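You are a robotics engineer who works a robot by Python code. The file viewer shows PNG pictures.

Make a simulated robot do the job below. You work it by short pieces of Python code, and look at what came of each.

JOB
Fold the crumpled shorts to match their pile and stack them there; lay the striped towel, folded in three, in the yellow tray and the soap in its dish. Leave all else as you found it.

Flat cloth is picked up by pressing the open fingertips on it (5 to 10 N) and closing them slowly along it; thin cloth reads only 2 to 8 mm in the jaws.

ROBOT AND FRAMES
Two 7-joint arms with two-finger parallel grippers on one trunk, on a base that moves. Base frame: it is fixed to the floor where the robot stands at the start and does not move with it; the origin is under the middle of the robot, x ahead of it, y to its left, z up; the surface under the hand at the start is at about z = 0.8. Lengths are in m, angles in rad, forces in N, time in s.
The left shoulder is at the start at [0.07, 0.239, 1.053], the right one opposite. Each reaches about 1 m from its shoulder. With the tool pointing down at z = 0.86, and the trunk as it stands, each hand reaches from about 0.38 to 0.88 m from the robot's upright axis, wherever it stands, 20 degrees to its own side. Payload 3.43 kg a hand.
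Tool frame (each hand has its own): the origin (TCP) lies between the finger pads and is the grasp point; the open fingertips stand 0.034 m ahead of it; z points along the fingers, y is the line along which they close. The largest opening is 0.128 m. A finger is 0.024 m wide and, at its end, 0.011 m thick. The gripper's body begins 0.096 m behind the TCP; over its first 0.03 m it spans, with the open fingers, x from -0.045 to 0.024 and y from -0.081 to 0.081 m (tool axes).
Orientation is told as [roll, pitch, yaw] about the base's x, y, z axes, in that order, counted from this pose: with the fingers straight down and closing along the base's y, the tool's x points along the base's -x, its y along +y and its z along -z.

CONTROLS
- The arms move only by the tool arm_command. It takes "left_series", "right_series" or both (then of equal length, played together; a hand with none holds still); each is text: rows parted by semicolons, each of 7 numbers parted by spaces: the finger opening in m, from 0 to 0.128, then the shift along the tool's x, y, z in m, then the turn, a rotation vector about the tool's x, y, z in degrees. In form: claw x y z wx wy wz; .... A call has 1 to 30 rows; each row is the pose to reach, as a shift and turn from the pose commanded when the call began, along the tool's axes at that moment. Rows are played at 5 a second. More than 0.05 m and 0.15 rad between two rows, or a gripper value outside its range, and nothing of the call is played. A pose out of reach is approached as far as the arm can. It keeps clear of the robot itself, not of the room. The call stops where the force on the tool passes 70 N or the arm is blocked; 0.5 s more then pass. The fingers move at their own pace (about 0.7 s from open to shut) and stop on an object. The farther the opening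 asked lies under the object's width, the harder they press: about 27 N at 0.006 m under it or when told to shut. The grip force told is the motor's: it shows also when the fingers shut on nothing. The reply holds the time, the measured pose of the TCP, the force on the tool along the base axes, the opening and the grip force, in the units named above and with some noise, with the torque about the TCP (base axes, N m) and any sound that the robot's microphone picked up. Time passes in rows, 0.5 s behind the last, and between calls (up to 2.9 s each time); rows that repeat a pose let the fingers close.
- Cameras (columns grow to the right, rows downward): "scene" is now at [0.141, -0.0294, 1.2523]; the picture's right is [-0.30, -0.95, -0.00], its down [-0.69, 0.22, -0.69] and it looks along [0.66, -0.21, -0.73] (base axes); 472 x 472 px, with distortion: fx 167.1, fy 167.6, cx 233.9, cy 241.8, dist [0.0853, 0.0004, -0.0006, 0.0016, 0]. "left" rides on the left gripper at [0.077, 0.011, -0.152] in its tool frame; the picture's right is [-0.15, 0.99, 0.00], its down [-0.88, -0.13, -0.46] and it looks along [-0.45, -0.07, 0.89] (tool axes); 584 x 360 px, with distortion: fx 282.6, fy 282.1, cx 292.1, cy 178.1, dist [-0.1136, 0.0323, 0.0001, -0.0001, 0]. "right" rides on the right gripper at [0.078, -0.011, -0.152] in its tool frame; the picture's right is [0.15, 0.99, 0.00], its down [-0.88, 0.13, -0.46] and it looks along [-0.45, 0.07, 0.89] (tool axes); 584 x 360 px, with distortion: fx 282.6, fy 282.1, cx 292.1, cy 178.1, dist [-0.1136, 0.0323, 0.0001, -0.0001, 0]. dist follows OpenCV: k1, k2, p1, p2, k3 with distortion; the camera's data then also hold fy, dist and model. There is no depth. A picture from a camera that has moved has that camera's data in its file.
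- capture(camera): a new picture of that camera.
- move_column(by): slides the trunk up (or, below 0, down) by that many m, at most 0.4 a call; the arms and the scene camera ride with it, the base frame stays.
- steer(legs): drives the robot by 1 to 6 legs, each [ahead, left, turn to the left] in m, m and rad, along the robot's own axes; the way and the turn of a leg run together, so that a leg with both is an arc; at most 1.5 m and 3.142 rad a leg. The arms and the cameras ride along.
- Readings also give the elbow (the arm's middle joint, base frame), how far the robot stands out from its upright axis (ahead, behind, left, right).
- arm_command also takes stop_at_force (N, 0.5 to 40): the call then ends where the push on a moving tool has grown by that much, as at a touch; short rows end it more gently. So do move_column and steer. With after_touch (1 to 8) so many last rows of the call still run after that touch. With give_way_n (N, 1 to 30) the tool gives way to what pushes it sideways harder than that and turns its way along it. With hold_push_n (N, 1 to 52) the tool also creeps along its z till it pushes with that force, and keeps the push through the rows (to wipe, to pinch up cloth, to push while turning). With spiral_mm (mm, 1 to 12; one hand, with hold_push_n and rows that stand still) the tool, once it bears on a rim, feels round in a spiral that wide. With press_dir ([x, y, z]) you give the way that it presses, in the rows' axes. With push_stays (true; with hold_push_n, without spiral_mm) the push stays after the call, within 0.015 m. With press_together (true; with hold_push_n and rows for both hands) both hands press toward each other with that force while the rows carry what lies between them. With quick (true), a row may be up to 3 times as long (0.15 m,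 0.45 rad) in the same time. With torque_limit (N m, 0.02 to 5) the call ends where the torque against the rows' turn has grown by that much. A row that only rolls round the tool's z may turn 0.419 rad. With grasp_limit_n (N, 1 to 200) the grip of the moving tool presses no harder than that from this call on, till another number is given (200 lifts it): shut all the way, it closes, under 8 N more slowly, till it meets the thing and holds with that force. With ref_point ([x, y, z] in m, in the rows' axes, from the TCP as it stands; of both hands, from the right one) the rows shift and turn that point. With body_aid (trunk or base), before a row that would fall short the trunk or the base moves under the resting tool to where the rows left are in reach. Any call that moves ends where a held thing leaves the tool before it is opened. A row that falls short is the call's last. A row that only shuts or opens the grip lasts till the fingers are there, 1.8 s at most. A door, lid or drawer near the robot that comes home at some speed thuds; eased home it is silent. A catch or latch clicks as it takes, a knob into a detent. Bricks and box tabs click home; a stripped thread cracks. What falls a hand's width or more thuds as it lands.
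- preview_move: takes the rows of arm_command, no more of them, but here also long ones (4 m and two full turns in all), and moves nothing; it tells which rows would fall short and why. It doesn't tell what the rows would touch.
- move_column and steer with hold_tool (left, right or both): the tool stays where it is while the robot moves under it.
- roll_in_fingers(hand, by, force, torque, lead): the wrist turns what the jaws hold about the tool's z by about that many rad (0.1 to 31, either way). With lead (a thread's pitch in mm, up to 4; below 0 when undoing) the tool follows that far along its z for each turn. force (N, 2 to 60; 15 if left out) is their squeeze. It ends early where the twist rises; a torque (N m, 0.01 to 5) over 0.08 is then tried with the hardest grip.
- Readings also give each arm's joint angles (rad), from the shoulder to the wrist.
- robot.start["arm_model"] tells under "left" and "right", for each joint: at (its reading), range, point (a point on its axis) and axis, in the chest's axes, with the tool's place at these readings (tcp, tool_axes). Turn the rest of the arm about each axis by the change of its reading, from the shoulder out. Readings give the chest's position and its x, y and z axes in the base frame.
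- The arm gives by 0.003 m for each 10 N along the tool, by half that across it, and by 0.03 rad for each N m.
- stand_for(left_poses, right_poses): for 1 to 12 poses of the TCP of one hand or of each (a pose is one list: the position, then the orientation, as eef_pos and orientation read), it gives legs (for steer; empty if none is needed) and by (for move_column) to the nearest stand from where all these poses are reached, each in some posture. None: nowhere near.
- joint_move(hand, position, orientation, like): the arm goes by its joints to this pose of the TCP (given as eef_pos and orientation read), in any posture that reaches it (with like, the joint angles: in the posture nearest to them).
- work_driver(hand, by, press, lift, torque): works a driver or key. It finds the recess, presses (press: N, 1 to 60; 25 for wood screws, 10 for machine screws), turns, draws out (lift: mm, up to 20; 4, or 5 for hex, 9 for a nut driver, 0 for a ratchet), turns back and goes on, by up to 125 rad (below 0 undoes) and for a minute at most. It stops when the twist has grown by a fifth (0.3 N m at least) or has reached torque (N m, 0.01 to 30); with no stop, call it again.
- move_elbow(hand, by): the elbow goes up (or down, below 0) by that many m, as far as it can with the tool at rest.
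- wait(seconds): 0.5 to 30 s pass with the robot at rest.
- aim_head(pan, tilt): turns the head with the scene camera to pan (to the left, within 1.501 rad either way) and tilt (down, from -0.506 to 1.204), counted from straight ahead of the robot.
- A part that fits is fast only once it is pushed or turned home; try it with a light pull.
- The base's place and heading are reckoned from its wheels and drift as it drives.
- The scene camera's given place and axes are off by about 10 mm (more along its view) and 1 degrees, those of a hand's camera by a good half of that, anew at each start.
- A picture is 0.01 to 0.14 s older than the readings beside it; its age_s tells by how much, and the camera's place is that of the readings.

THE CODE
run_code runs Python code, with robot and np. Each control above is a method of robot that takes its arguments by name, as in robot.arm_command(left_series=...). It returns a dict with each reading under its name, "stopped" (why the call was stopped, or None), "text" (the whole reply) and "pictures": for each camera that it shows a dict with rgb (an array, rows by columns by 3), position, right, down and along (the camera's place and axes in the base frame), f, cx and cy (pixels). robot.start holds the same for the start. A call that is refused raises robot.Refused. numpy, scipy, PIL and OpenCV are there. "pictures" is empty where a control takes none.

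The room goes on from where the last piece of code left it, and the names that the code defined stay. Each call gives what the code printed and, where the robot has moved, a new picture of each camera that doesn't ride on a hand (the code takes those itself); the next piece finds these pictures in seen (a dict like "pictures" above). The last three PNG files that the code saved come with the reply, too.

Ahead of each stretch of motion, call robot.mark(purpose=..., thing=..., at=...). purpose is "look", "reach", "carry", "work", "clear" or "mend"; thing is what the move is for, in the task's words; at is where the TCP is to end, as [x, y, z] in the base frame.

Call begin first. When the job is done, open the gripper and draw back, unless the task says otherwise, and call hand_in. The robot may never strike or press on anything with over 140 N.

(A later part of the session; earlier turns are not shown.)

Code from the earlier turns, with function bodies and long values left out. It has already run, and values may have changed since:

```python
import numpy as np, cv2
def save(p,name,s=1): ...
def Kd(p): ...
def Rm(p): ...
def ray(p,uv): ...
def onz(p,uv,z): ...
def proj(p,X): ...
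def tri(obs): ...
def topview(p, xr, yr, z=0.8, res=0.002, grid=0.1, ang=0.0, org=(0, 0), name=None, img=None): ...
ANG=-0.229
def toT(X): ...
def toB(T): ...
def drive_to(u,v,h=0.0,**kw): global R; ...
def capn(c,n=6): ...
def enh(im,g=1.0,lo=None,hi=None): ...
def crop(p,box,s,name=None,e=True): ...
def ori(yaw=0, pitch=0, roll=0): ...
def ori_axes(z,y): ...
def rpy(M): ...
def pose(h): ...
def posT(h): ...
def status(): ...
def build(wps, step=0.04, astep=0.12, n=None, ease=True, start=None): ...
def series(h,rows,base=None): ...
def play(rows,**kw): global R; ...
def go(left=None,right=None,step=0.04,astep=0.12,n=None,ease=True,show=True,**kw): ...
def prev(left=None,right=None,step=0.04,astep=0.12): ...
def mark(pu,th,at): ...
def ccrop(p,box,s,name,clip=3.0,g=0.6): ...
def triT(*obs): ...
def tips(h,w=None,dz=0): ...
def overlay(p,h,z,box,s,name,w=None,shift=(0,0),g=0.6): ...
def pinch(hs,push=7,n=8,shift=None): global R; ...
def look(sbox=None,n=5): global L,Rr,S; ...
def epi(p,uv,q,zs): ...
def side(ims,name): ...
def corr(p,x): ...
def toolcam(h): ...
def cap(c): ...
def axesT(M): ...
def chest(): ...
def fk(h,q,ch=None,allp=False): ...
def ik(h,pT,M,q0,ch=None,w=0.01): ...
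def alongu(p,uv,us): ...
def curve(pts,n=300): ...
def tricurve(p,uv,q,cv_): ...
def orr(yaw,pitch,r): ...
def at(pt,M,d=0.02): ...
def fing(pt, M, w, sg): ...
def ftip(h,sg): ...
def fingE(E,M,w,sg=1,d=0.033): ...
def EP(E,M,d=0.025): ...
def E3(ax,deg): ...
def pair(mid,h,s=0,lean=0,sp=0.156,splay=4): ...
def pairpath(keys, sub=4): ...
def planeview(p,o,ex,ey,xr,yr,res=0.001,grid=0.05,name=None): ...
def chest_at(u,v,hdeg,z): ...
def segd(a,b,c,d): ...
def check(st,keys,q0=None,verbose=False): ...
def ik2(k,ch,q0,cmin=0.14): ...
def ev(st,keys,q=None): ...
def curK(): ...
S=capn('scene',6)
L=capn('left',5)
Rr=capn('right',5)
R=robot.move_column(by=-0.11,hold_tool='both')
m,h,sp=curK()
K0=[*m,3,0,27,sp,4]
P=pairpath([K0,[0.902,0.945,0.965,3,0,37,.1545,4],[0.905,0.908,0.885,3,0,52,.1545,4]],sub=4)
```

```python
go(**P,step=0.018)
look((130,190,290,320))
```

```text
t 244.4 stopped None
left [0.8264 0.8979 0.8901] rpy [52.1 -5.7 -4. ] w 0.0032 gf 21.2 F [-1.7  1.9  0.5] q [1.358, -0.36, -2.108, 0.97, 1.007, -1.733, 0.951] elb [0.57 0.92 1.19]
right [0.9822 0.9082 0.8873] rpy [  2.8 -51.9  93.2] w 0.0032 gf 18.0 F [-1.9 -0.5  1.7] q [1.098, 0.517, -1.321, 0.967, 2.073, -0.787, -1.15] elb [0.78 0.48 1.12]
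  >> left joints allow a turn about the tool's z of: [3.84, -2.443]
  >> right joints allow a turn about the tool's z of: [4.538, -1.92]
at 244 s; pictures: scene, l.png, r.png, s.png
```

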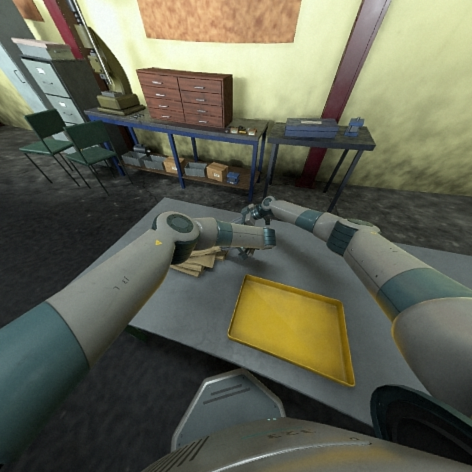

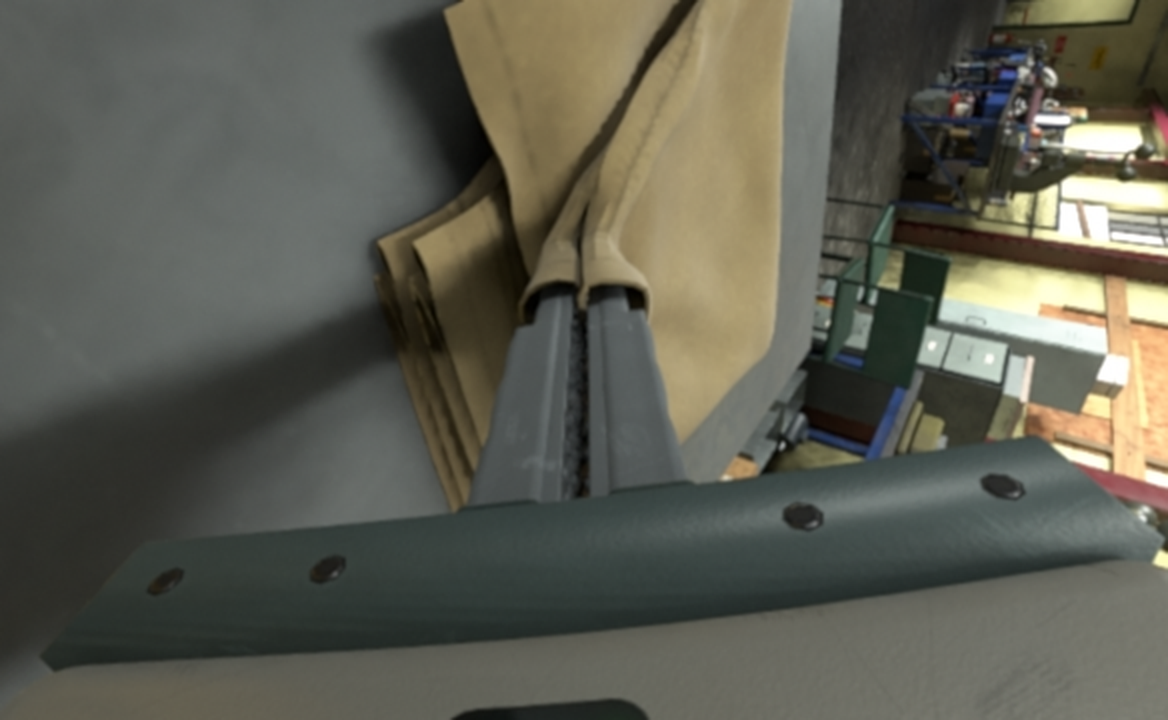

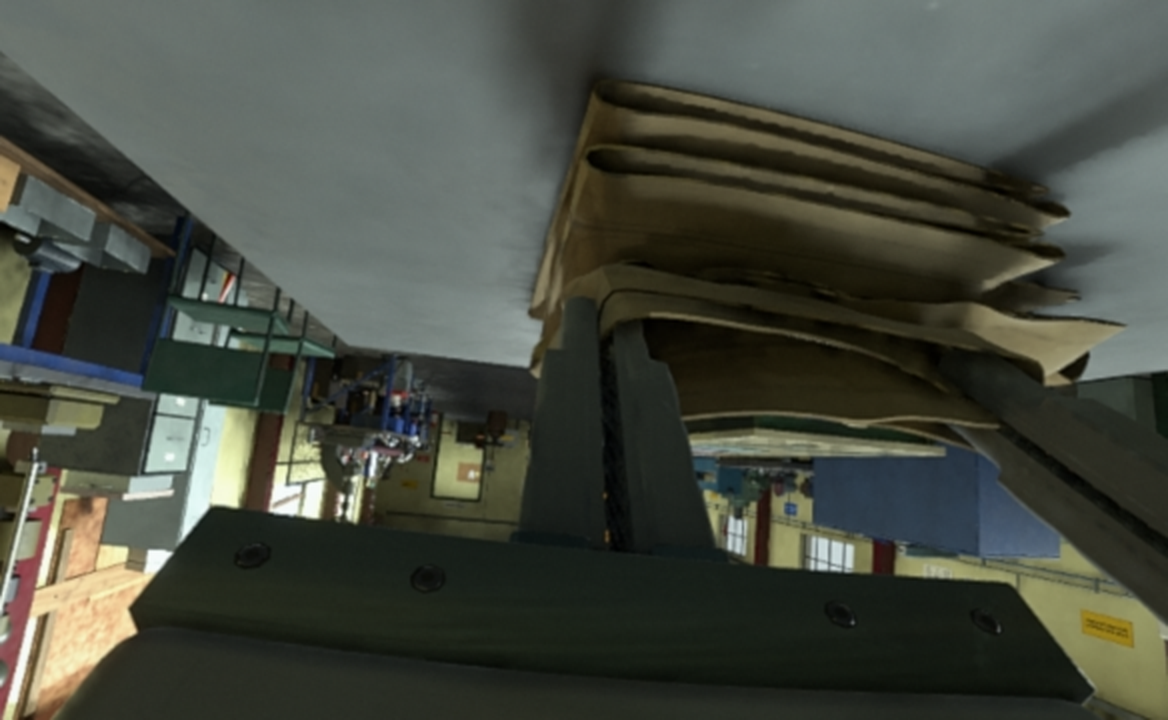

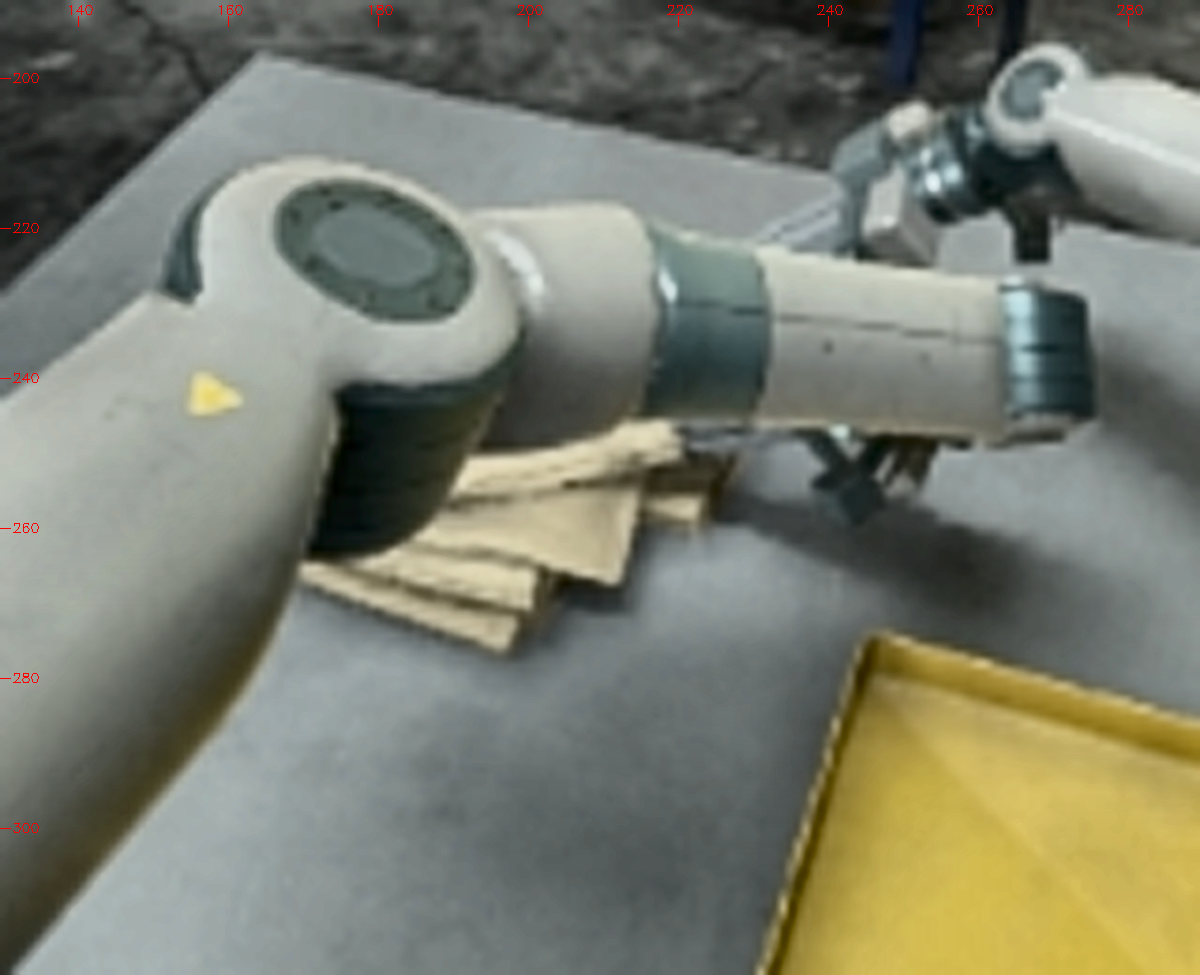

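```python
print(toT(L['position']),toT(Rr['position']))
for z in (0.85,0.86,0.87):
    print(z,toT(onz(L,np.array([[790,5],[780,150],[778,300],[770,352]])/2,z)).round(3).tolist())
print('pile waist corners',toT(onz(L,np.array([[415,245]])/2,0.828)),toT(onz(Rr,np.array([[590,152],[1062,255]])/2,0.828)),triT((L,(415/2,245/2)),(Rr,(1062/2,255/2))))
print('top hem corner',triT((L,(447/2,12/2)),(Rr,(1122/2,324/2))))
for h,p in (('left',L),('right',Rr)):
    P_,M=pose(h)
    for d in (0,0.005,0.01,0.015,0.02,0.034):
        print(h,d,proj(p,np.array([P_+M@np.array([0.012,0,d])]))*2)
ccrop(L,(200,80,400,260),6,'l.png'); ccrop(Rr,(250,100,584,260),3.6,'r.png',g=0.6)
```

```text
[0.7362 0.7928 0.9828] [1.0155 0.74   0.9169]
0.85 [[0.755, 1.165, 0.85], [0.84, 1.16, 0.85], [0.961, 1.177, 0.85], [1.006, 1.169, 0.85]]
0.86 [[0.754, 1.137, 0.86], [0.832, 1.132, 0.86], [0.944, 1.148, 0.86], [0.985, 1.14, 0.86]]
0.87 [[0.752, 1.109, 0.87], [0.825, 1.105, 0.87], [0.928, 1.119, 0.87], [0.965, 1.112, 0.87]]
pile waist corners [[0.8021 0.8912 0.828 ]] [[0.9954 0.8844 0.828 ]
 [0.8147 0.8908 0.828 ]] (array([0.8052, 0.8962, 0.823 ]), array([0.0017, 0.0017]))
top hem corner (array([0.7376, 0.9219, 0.8353]), array([0.0025, 0.0025]))
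left 0 [[578.9107 306.9662]]
left 0.005 [[579.072  300.4181]]
left 0.01 [[579.2249 294.2162]]
left 0.015 [[579.3701 288.3341]]
left 0.02 [[579.5081 282.7482]]
left 0.034 [[579.8606 268.5078]]
right 0 [[608.9118 336.7451]]
right 0.005 [[608.3371 329.8744]]
right 0.01 [[607.7907 323.3514]]
right 0.015 [[607.2705 317.1511]]
right 0.02 [[606.7748 311.2505]]
right 0.034 [[605.5035 296.1533]]
at 244 s; pictures: l.png, r.png
```

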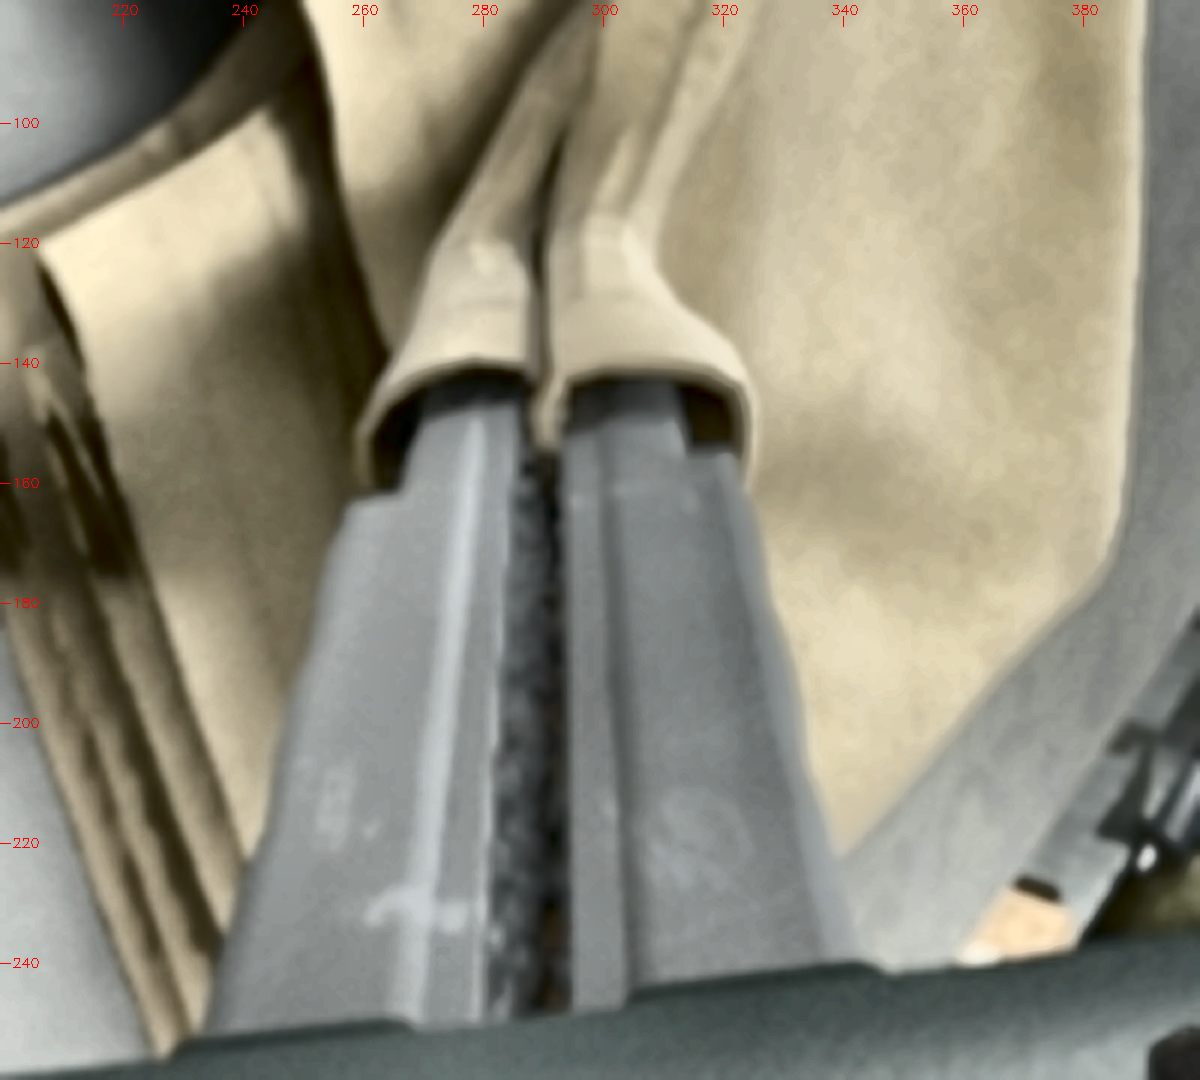

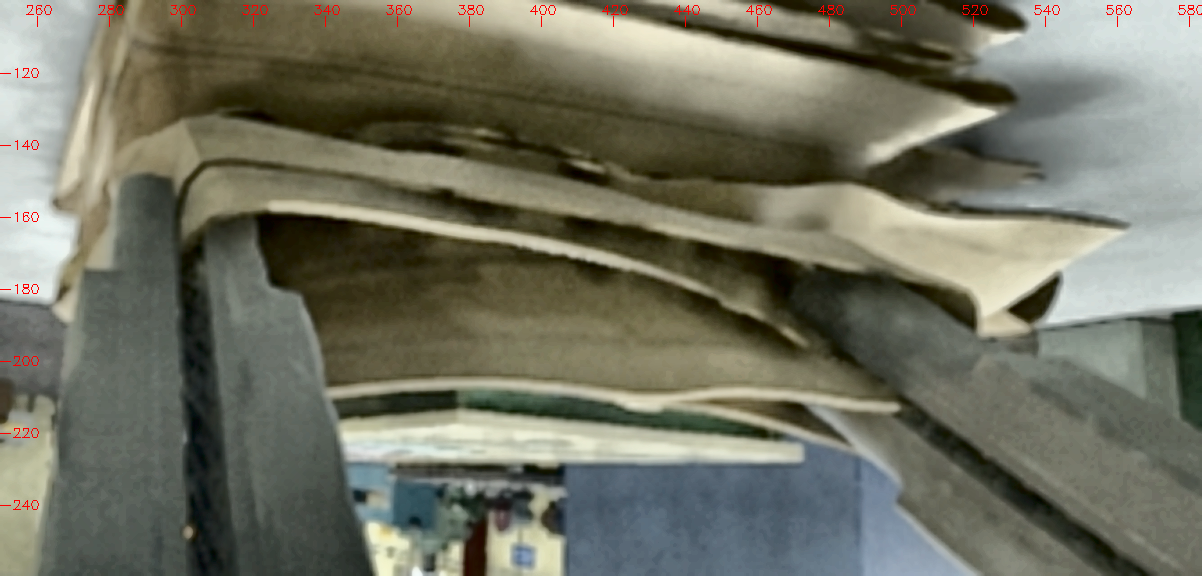

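```python
m,h,sp=curK()
K0=[*m,3,0,52,sp,4]
K1=[0.906,0.905,0.871,3,0,52,.152,4]
(pl,ML,_),(pr,MR,_)=pair(K1[:3],*K1[3:])
print(pl,pr,axesT(ML)[:,2],axesT(MR)[:,2])
(pl2,ML2,_),(pr2,MR2,_)=pair([0.906,0.868,0.888],3,0,48,.142,4)
(pl3,ML3,_),(pr3,MR3,_)=pair([0.906,0.85,0.905],3,0,43,.142,4)
WL=[(pl,ML,0),(pl2+[0.001,0,0],ML2,0.014),(pl3,ML3,0.014)]; WR=[(pr,MR,0),(pr2+[0.003,0,0],MR2,0.02),(pr3+[0.003,0,0],MR3,0.02)]
prev(left=WL,right=WR,step=0.01)
```

```text
[0.8291 0.894  0.8765] [0.9822 0.9066 0.8728] [ 0.1155  0.7854 -0.6081] [-0.0934  0.7831 -0.6148]
rows 10 every row is in reach
at 244 s; pictures: scene
```

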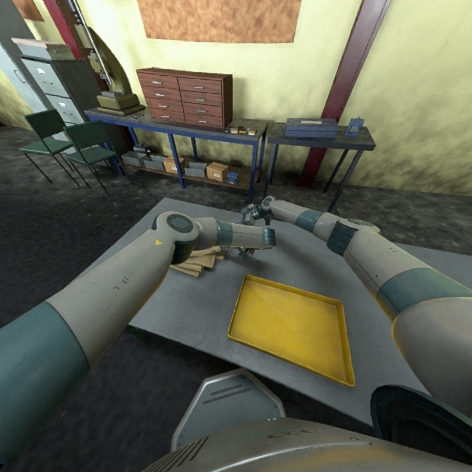

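```python
mark('work','shorts',[0.906,0.905,0.871])
rows=build(dict(left=[(pl,ML,0)],right=[(pr,MR,0)]),n=2)
rows['left']+= [(toB(pl),ML,0.014)]*2; rows['right']+=[(toB(pr),MR,0.02)]*2
play(rows); status()
L=capn('left',4);Rr=capn('right',4); save(L,'l.png',2); save(Rr,'r.png',2)
```

```text
t 250.9 stopped None
left [0.8291 0.8945 0.8764] rpy [52.6 -5.5 -4.3] w 0.0143 gf 0.0 F [-2.5  2.4  0.4] q [1.311, -0.377, -2.098, 0.908, 0.956, -1.731, 0.922] elb [0.57 0.9  1.18]
right [0.9811 0.9089 0.8721] rpy [  3.1 -52.1  93. ] w 0.0203 gf 0.0 F [-1.1 -1.3  0.3] q [1.073, 0.497, -1.302, 0.93, 2.077, -0.792, -1.187] elb [0.78 0.48 1.11]
  >> left joints allow a turn about the tool's z of: [3.84, -2.269]
  >> right joints allow a turn about the tool's z of: [4.538, -1.745]
at 251 s; pictures: scene, l.png, r.png
```

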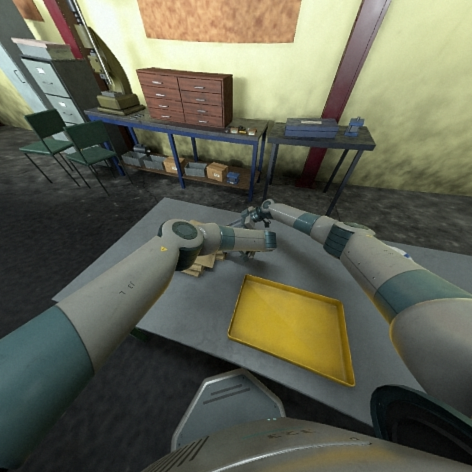

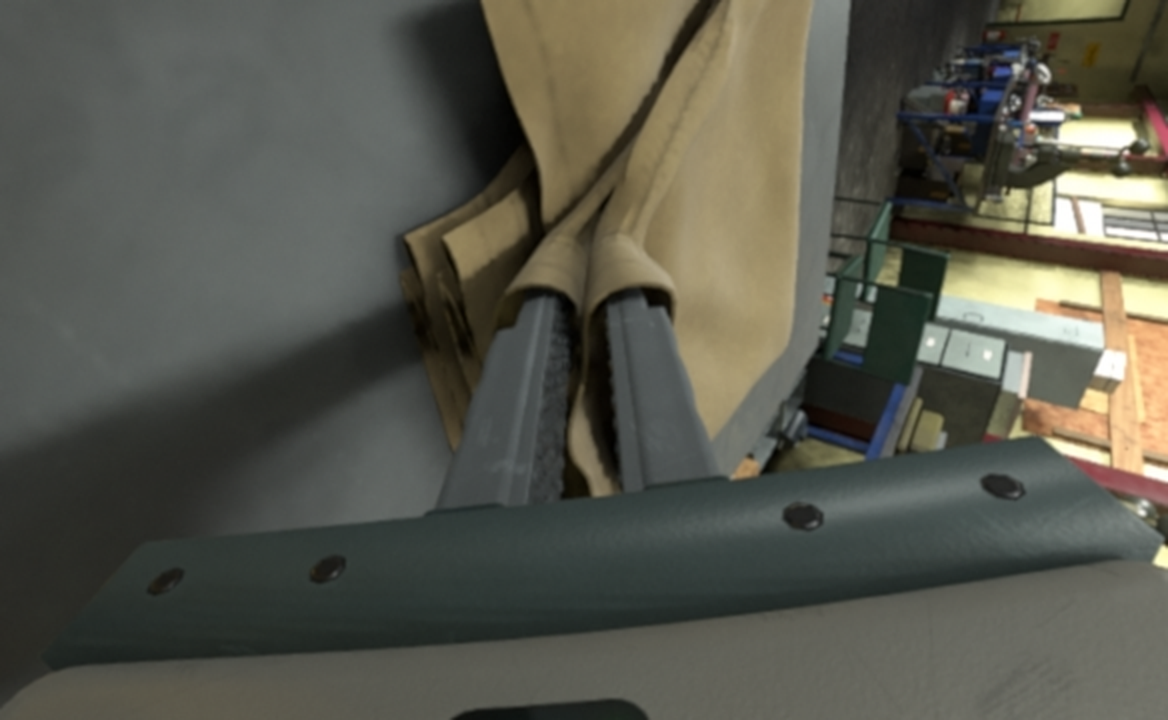

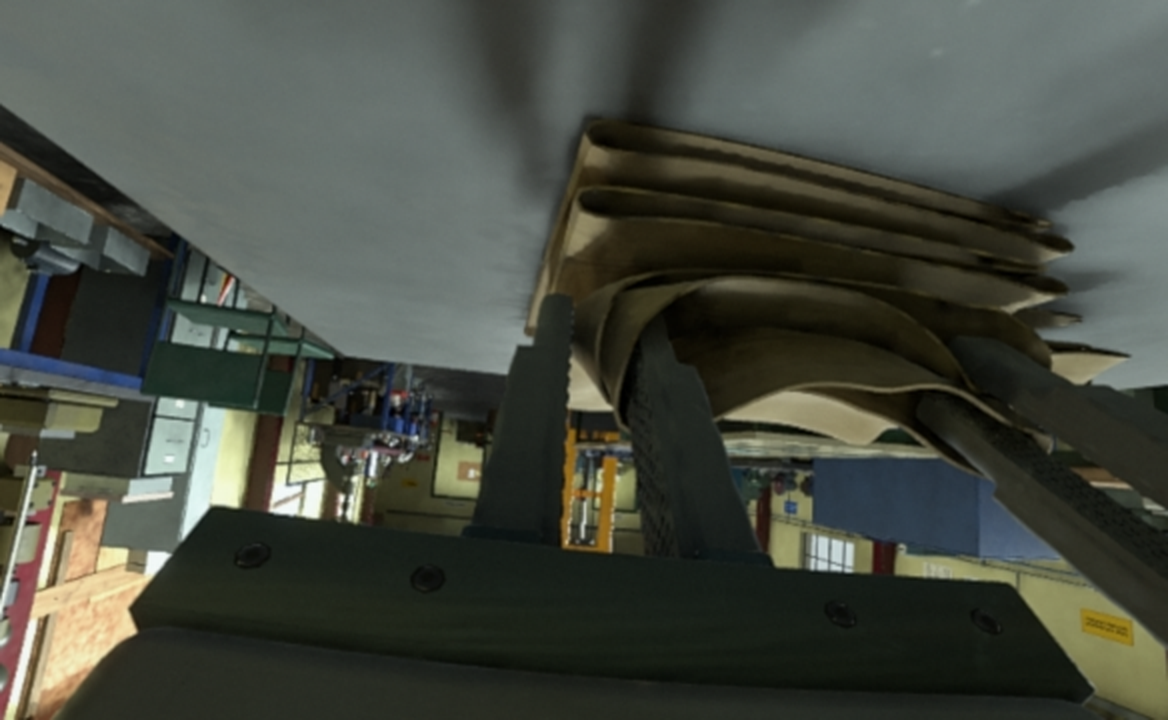

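```python
mark('clear','shorts',[0.906,0.85,0.905])
WL=[(pl2,ML2,0.014),(pl3,ML3,0.014)]; WR=[(pr2+[0.003,0,0],MR2,0.02),(pr3+[0.003,0,0],MR3,0.02)]
go(left=WL,right=WR,step=0.01,stop_at_force=6)
L=capn('left',4);Rr=capn('right',4); save(L,'l.png',2); save(Rr,'r.png',2)
```

```text
t 254.2 stopped None
left [0.8343 0.8404 0.9116] rpy [43.4 -6.8 -3.3] w 0.0143 gf 0.0 F [-2.4  1.4 -0.2] q [1.356, -0.377, -1.93, 0.983, 0.986, -1.754, 0.932] elb [0.57 0.91 1.2 ]
right [0.98   0.8515 0.9077] rpy [  2.7 -43.1  92.8] w 0.0203 gf 0.0 F [-1.  -1.3 -0.1] q [1.194, 0.651, -1.445, 1.162, 1.946, -0.817, -0.916] elb [0.8  0.43 1.16]
  >> left joints allow a turn about the tool's z of: [3.84, -2.269]
  >> right joints allow a turn about the tool's z of: [4.363, -2.094]
at 254 s; pictures: scene, l.png, r.png
```

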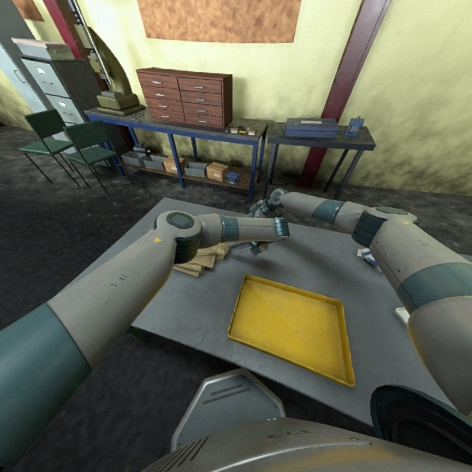

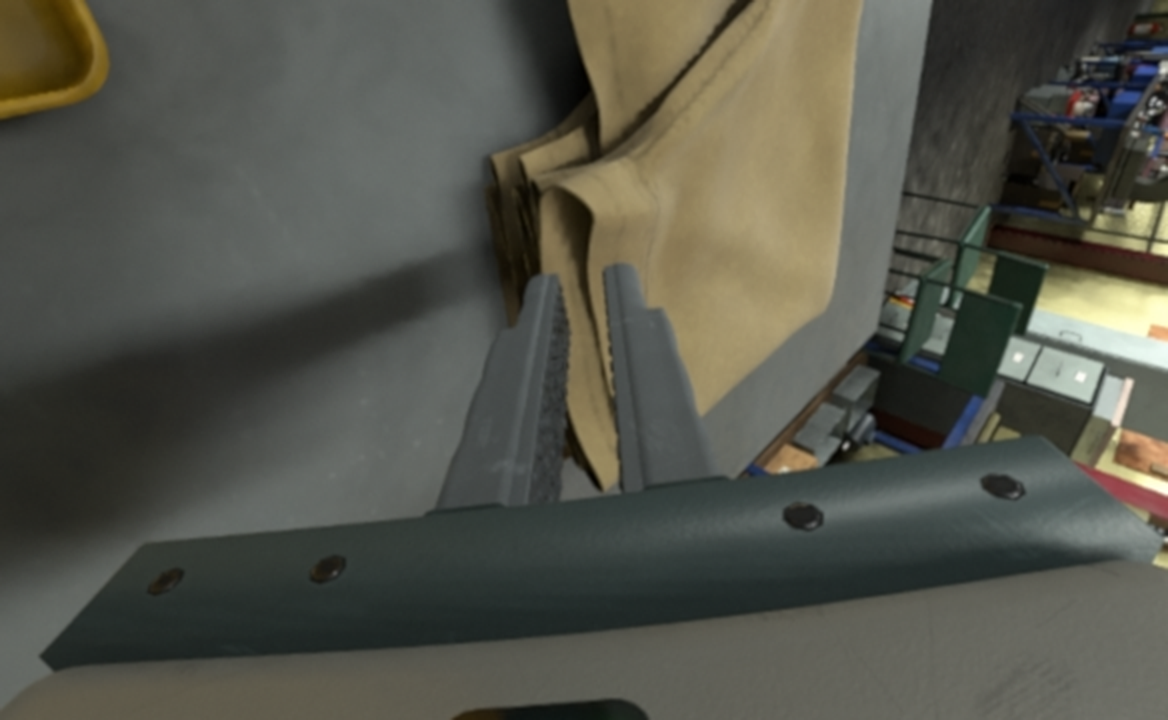

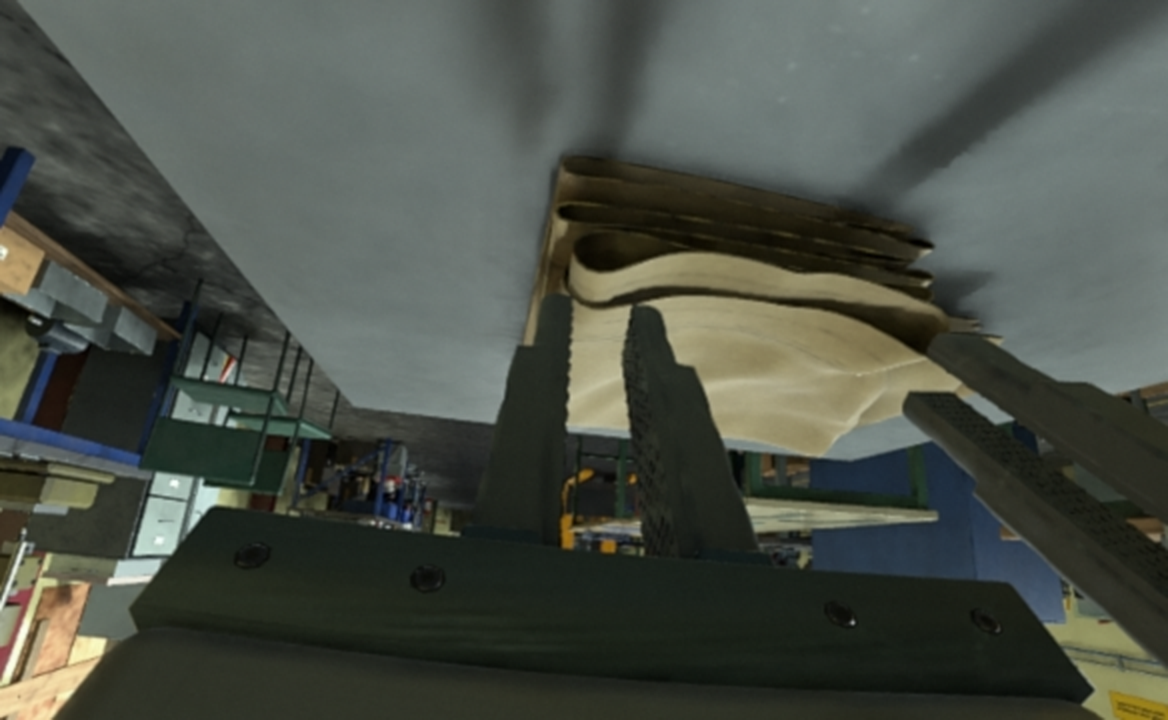

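```python
WL=[((0.82,0.87,0.97),ori(0,-7,32),0.02),((0.71,1.04,1.10),ori(12,-5,0),0.04)]
WR=[((0.96,0.82,0.96),ori(80,-32,0),0.02),((0.82,0.66,1.10),ori(30,-10,0),0.04)]
prev(left=WL,right=WR)
mark('clear','shorts',[0.71,1.04,1.10])
```

```text
rows 12 every row is in reach
at 254 s; pictures: scene
```

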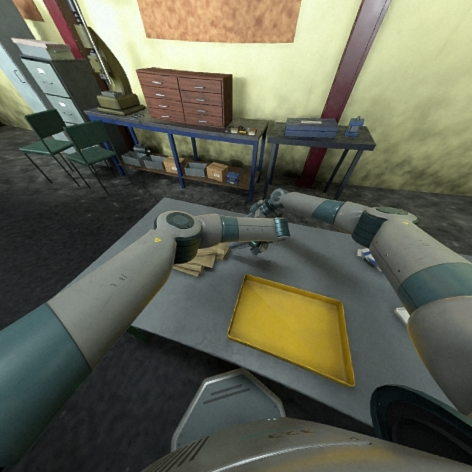

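```python
go(left=WL,right=WR)
look((130,190,290,320))
c=topview(L,(0.62,1.08),(0.8,1.28),z=0.84,res=0.0005,grid=0.05,ang=ANG,name='t3.png')
```

```text
t 257.5 stopped None
left [0.7104 1.0394 1.1006] rpy [ 0.3 -4.9 12. ] w 0.0381 gf 0.0 F [-0.2  0.3  0.6] q [1.524, 0.489, -1.377, 1.728, 1.48, -1.698, 0.925] elb [0.42 1.23 1.28]
right [0.8224 0.6596 1.1007] rpy [ 0.2 -9.8 30.2] w 0.0392 gf 0.1 F [ 1.1 -0.6 -0.2] q [1.819, 0.977, -1.758, 2.145, 1.538, -1.436, 1.147] elb [0.78 0.3  1.35]
  >> left joints allow a turn about the tool's z of: [3.84, -2.094]
  >> right joints allow a turn about the tool's z of: [1.745, -4.014]
at 258 s; pictures: scene, r.png, s.png, t3.png
```

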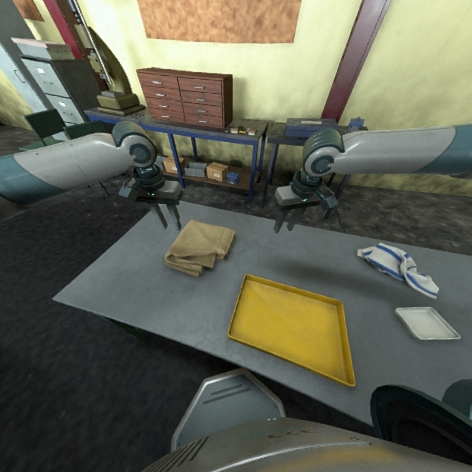

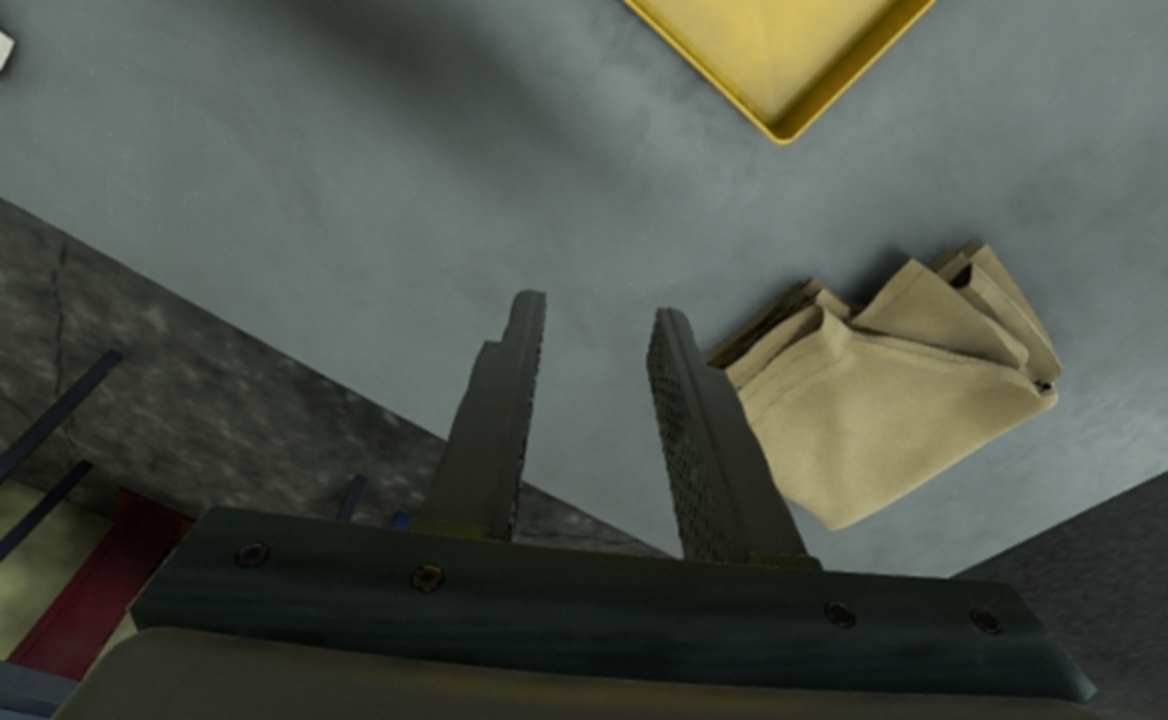

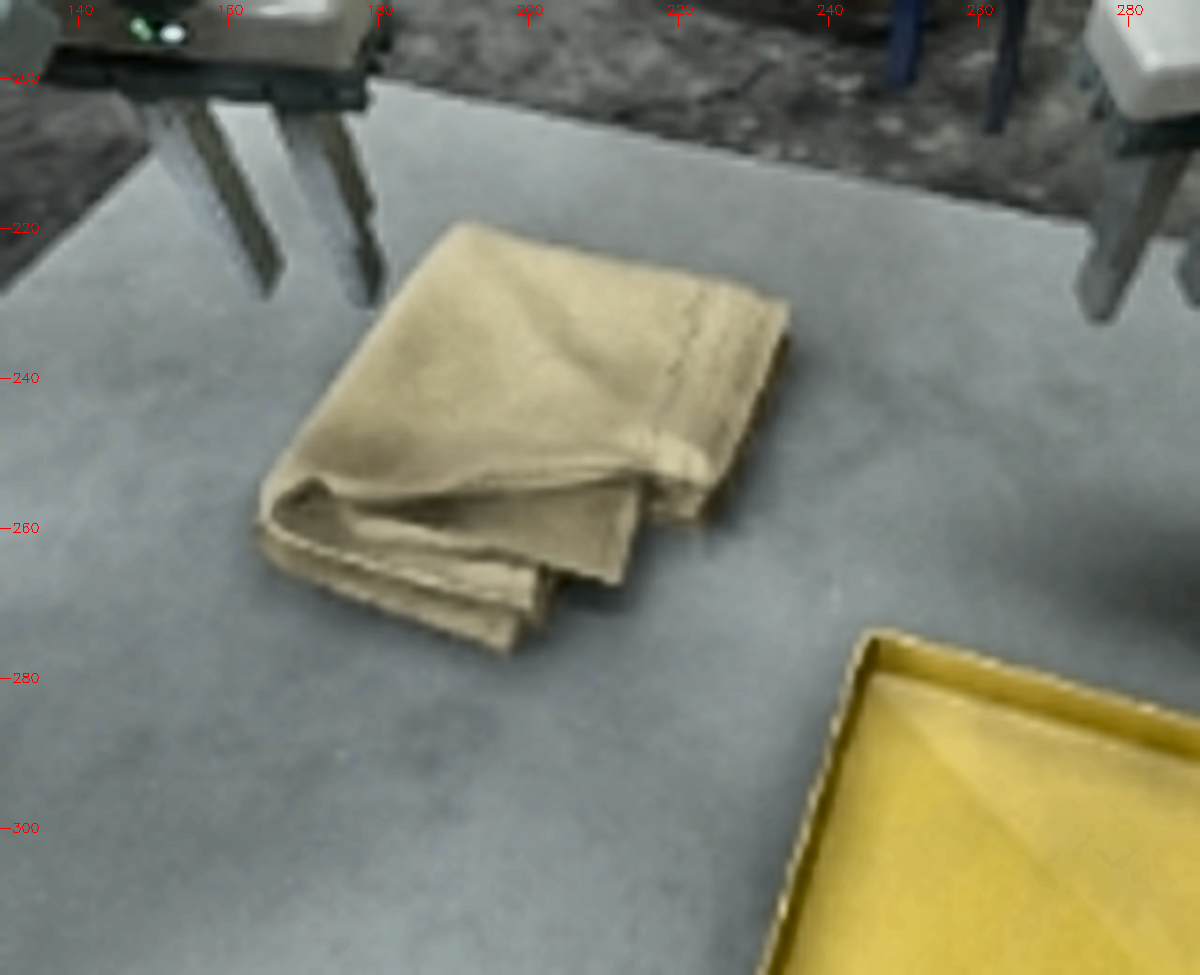

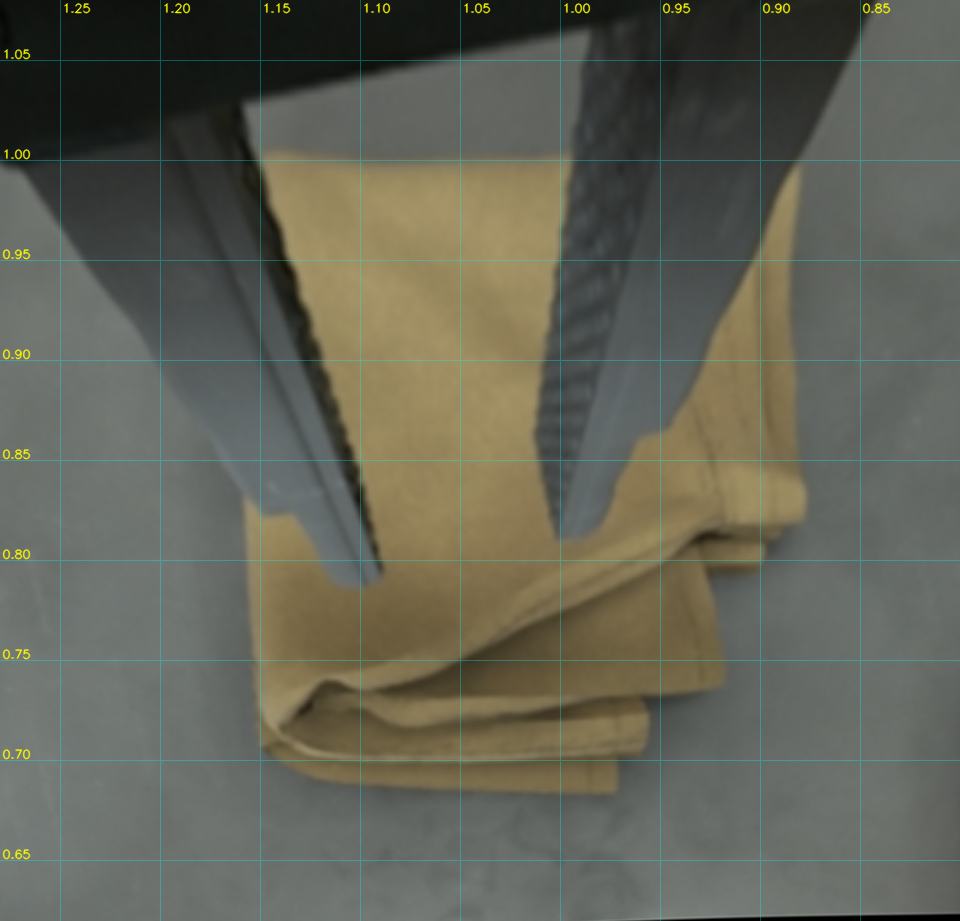

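```python
ccrop(L,(200,40,420,200),5.5,'l.png',clip=1.5); ccrop(Rr,(340,100,560,280),5.5,'r.png',clip=1.5)
Lp,Rp,Sp=L,Rr,S
```

```text
at 258 s; pictures: l.png, r.png
```

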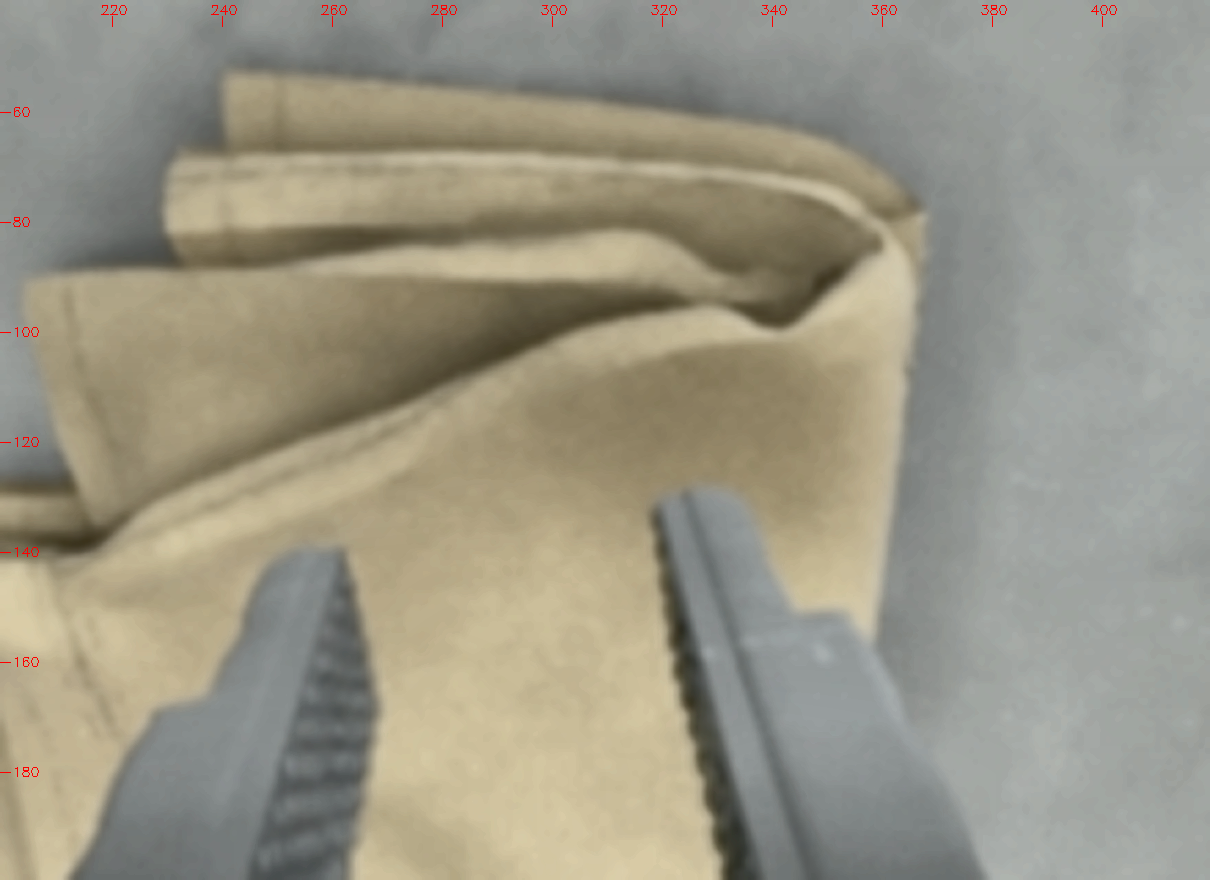

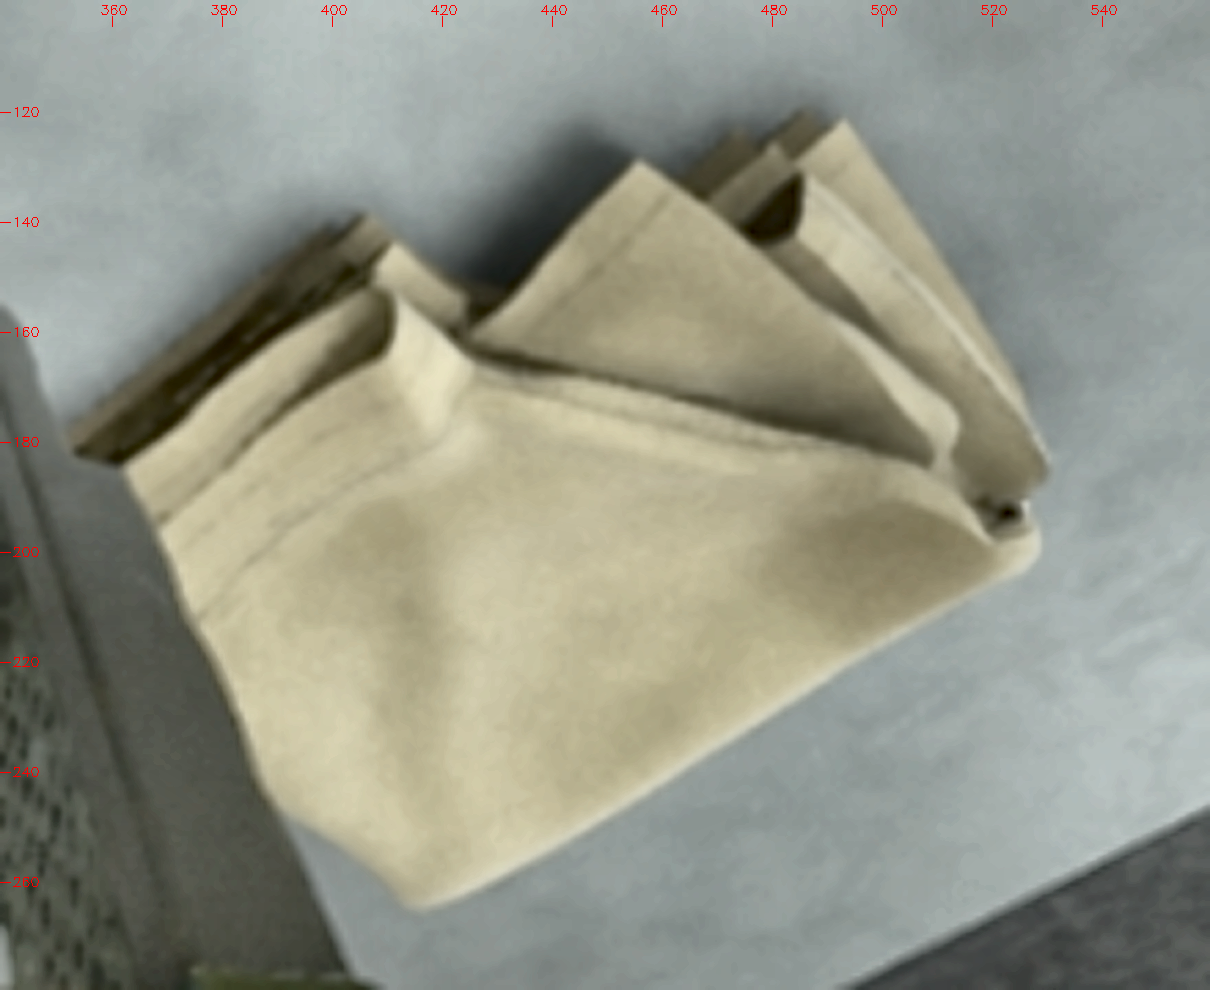

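```python
print('top leg',triT((L,(204.5,91)),(Rr,(455.5,129))))
print('low leg',triT((L,(232,67.5)),(Rr,(486,131))))
print('low leg ridge',triT((L,(230,81)),(Rr,(484.5,142.5))))
print('pile',triT((L,(240.5,53)),(Rr,(493,121.5))))
print('fold end',triT((L,(341,99)),(Rr,(520,198))))
print('bump',triT((L,(316,82)),(Rr,(513,176))))
print('far corner',triT((S,(191.5,219.5)),(Rr,(415,265))))
c=topview(Rr,(0.62,1.08),(0.8,1.28),z=0.84,res=0.0005,grid=0.05,ang=ANG,name='t2.png')
```

```text
top leg (array([0.7388, 0.9164, 0.8317]), array([0.0017, 0.0017]))
low leg (array([0.7053, 0.9586, 0.8325]), array([0.0002, 0.0002]))
low leg ridge (array([0.7196, 0.9586, 0.8516]), array([0., 0.]))
pile (array([0.6871, 0.9682, 0.8146]), array([0.0007, 0.0007]))
fold end (array([0.7353, 1.1123, 0.8608]), array([0.0015, 0.0015]))
bump (array([0.7191, 1.0778, 0.8392]), array([0.0014, 0.0014]))
far corner (array([1.0088, 1.1792, 0.8101]), array([0.0071, 0.0071]))
at 258 s; pictures: t2.png
```

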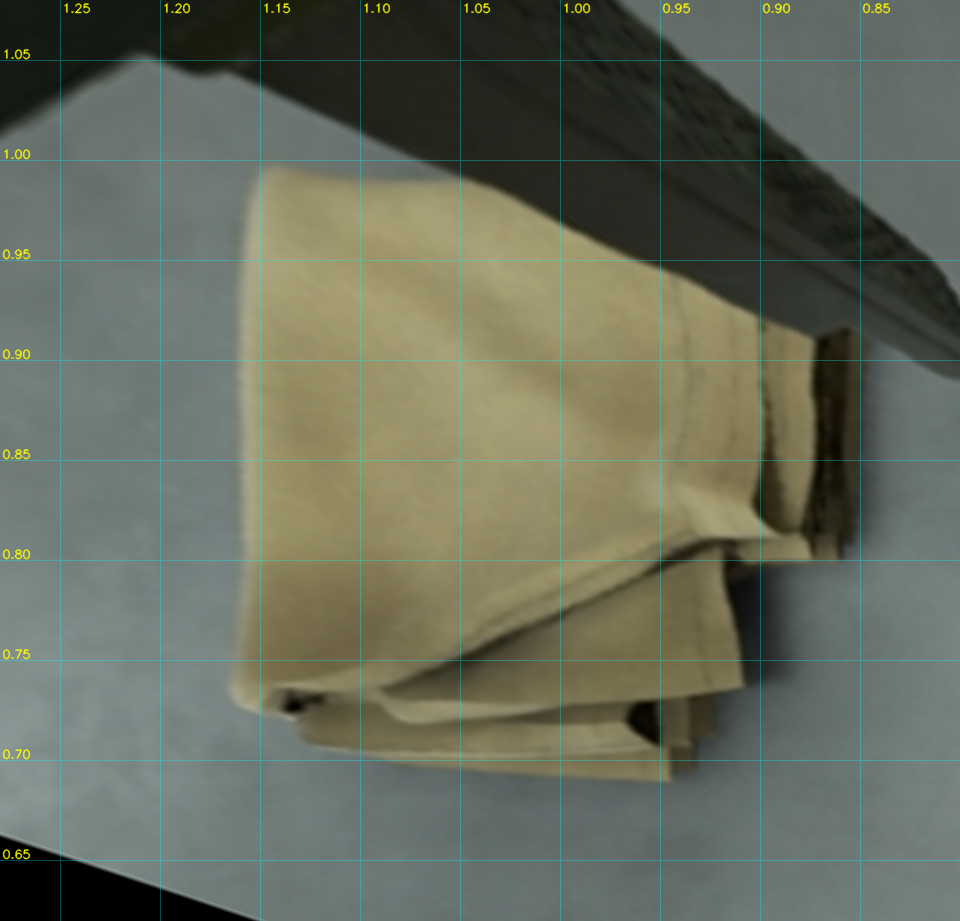

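```python
MRh=ori(80,-15)
tipR=np.array([0.91,0.905,0.885])
for r in (90,-90):
    MLc=orr(15,-50,r); A=axesT(MLc); print(r,A.round(2).T.tolist())
    tipL=np.array([0.765,0.931,0.833]); pL=at(tipL,MLc,0.034); dh=np.array([np.cos(np.radians(15)),np.sin(np.radians(15)),0])
    prev(left=[(pL-dh*0.06+[0,0,0.06],MLc,0.038),(pL-dh*0.05,MLc,0.038),(pL,MLc,0.038),(pL+[-0.03,0.033,0.035],MLc,0.0)],right=[(at(tipR,MRh,0.034)+[0,0,0.03],MRh,0)]+[(at(tipR,MRh,0.034),MRh,0)]*3)
    q,e1,e2=ik('left',pL,MLc,np.array(R['left_joint angles'])); print(q.round(2),e1,e2)
```

```text
90 [[-0.26, 0.97, -0.0], [0.62, 0.17, 0.77], [0.74, 0.2, -0.64]]
rows 20 every row is in reach
[ 1.35  0.25 -2.16  1.92  0.17 -1.29  0.42] 3.2957045631396492e-06 5.1744838513955534e-05
-90 [[0.26, -0.97, -0.0], [-0.62, -0.17, -0.77], [0.74, 0.2, -0.64]]
rows 20 every row is in reach
[ 0.49  0.28 -1.06  1.92 -0.1  -1.33  2.48] 5.972670517538821e-06 9.428963635207023e-05
at 258 s; pictures: scene
```

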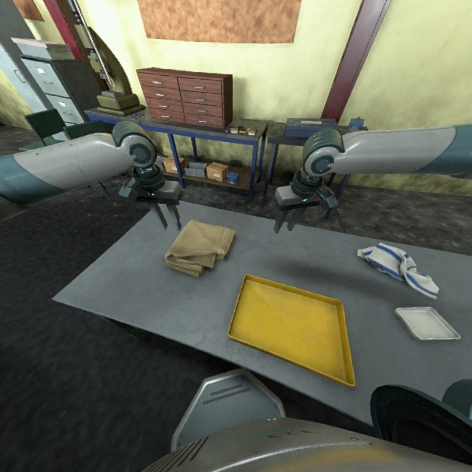

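```python
MLc=orr(15,-50,90); pL=at(tipL,MLc,0.034)
mark('reach','shorts',pL)
pR=at([0.91,0.905,0.875],MRh,0.034)
go(left=[(pL-dh*0.06+[0,0,0.06],MLc,0.038),(pL-dh*0.045,MLc,0.038)],right=[(pR+[-0.01,-0.03,0.05],MRh,0),(pR,MRh,0)])
look((130,190,290,320))
```

```text
t 262.2 stopped None
left [0.6969 0.9117 0.8556] rpy [ 49.9  -0.1 -75. ] w 0.0381 gf 0.0 F [-2.5 -1.   3. ] q [1.325, 0.26, -2.185, 2.049, 0.127, -1.417, 0.461] elb [0.47 1.16 1.17]
right [0.9078 0.896  0.9073] rpy [ -0.1 -14.9  80.1] w 0.0 gf 20.7 F [ 0.6 -0.6 -0.2] q [1.435, 0.457, -1.765, 1.347, 1.491, -1.033, 0.026] elb [0.81 0.52 1.23]
  >> left joints allow a turn about the tool's z of: [3.84, -4.363]
  >> right joints allow a turn about the tool's z of: [2.967, -2.967]
at 262 s; pictures: scene, l.png, r.png, s.png
```

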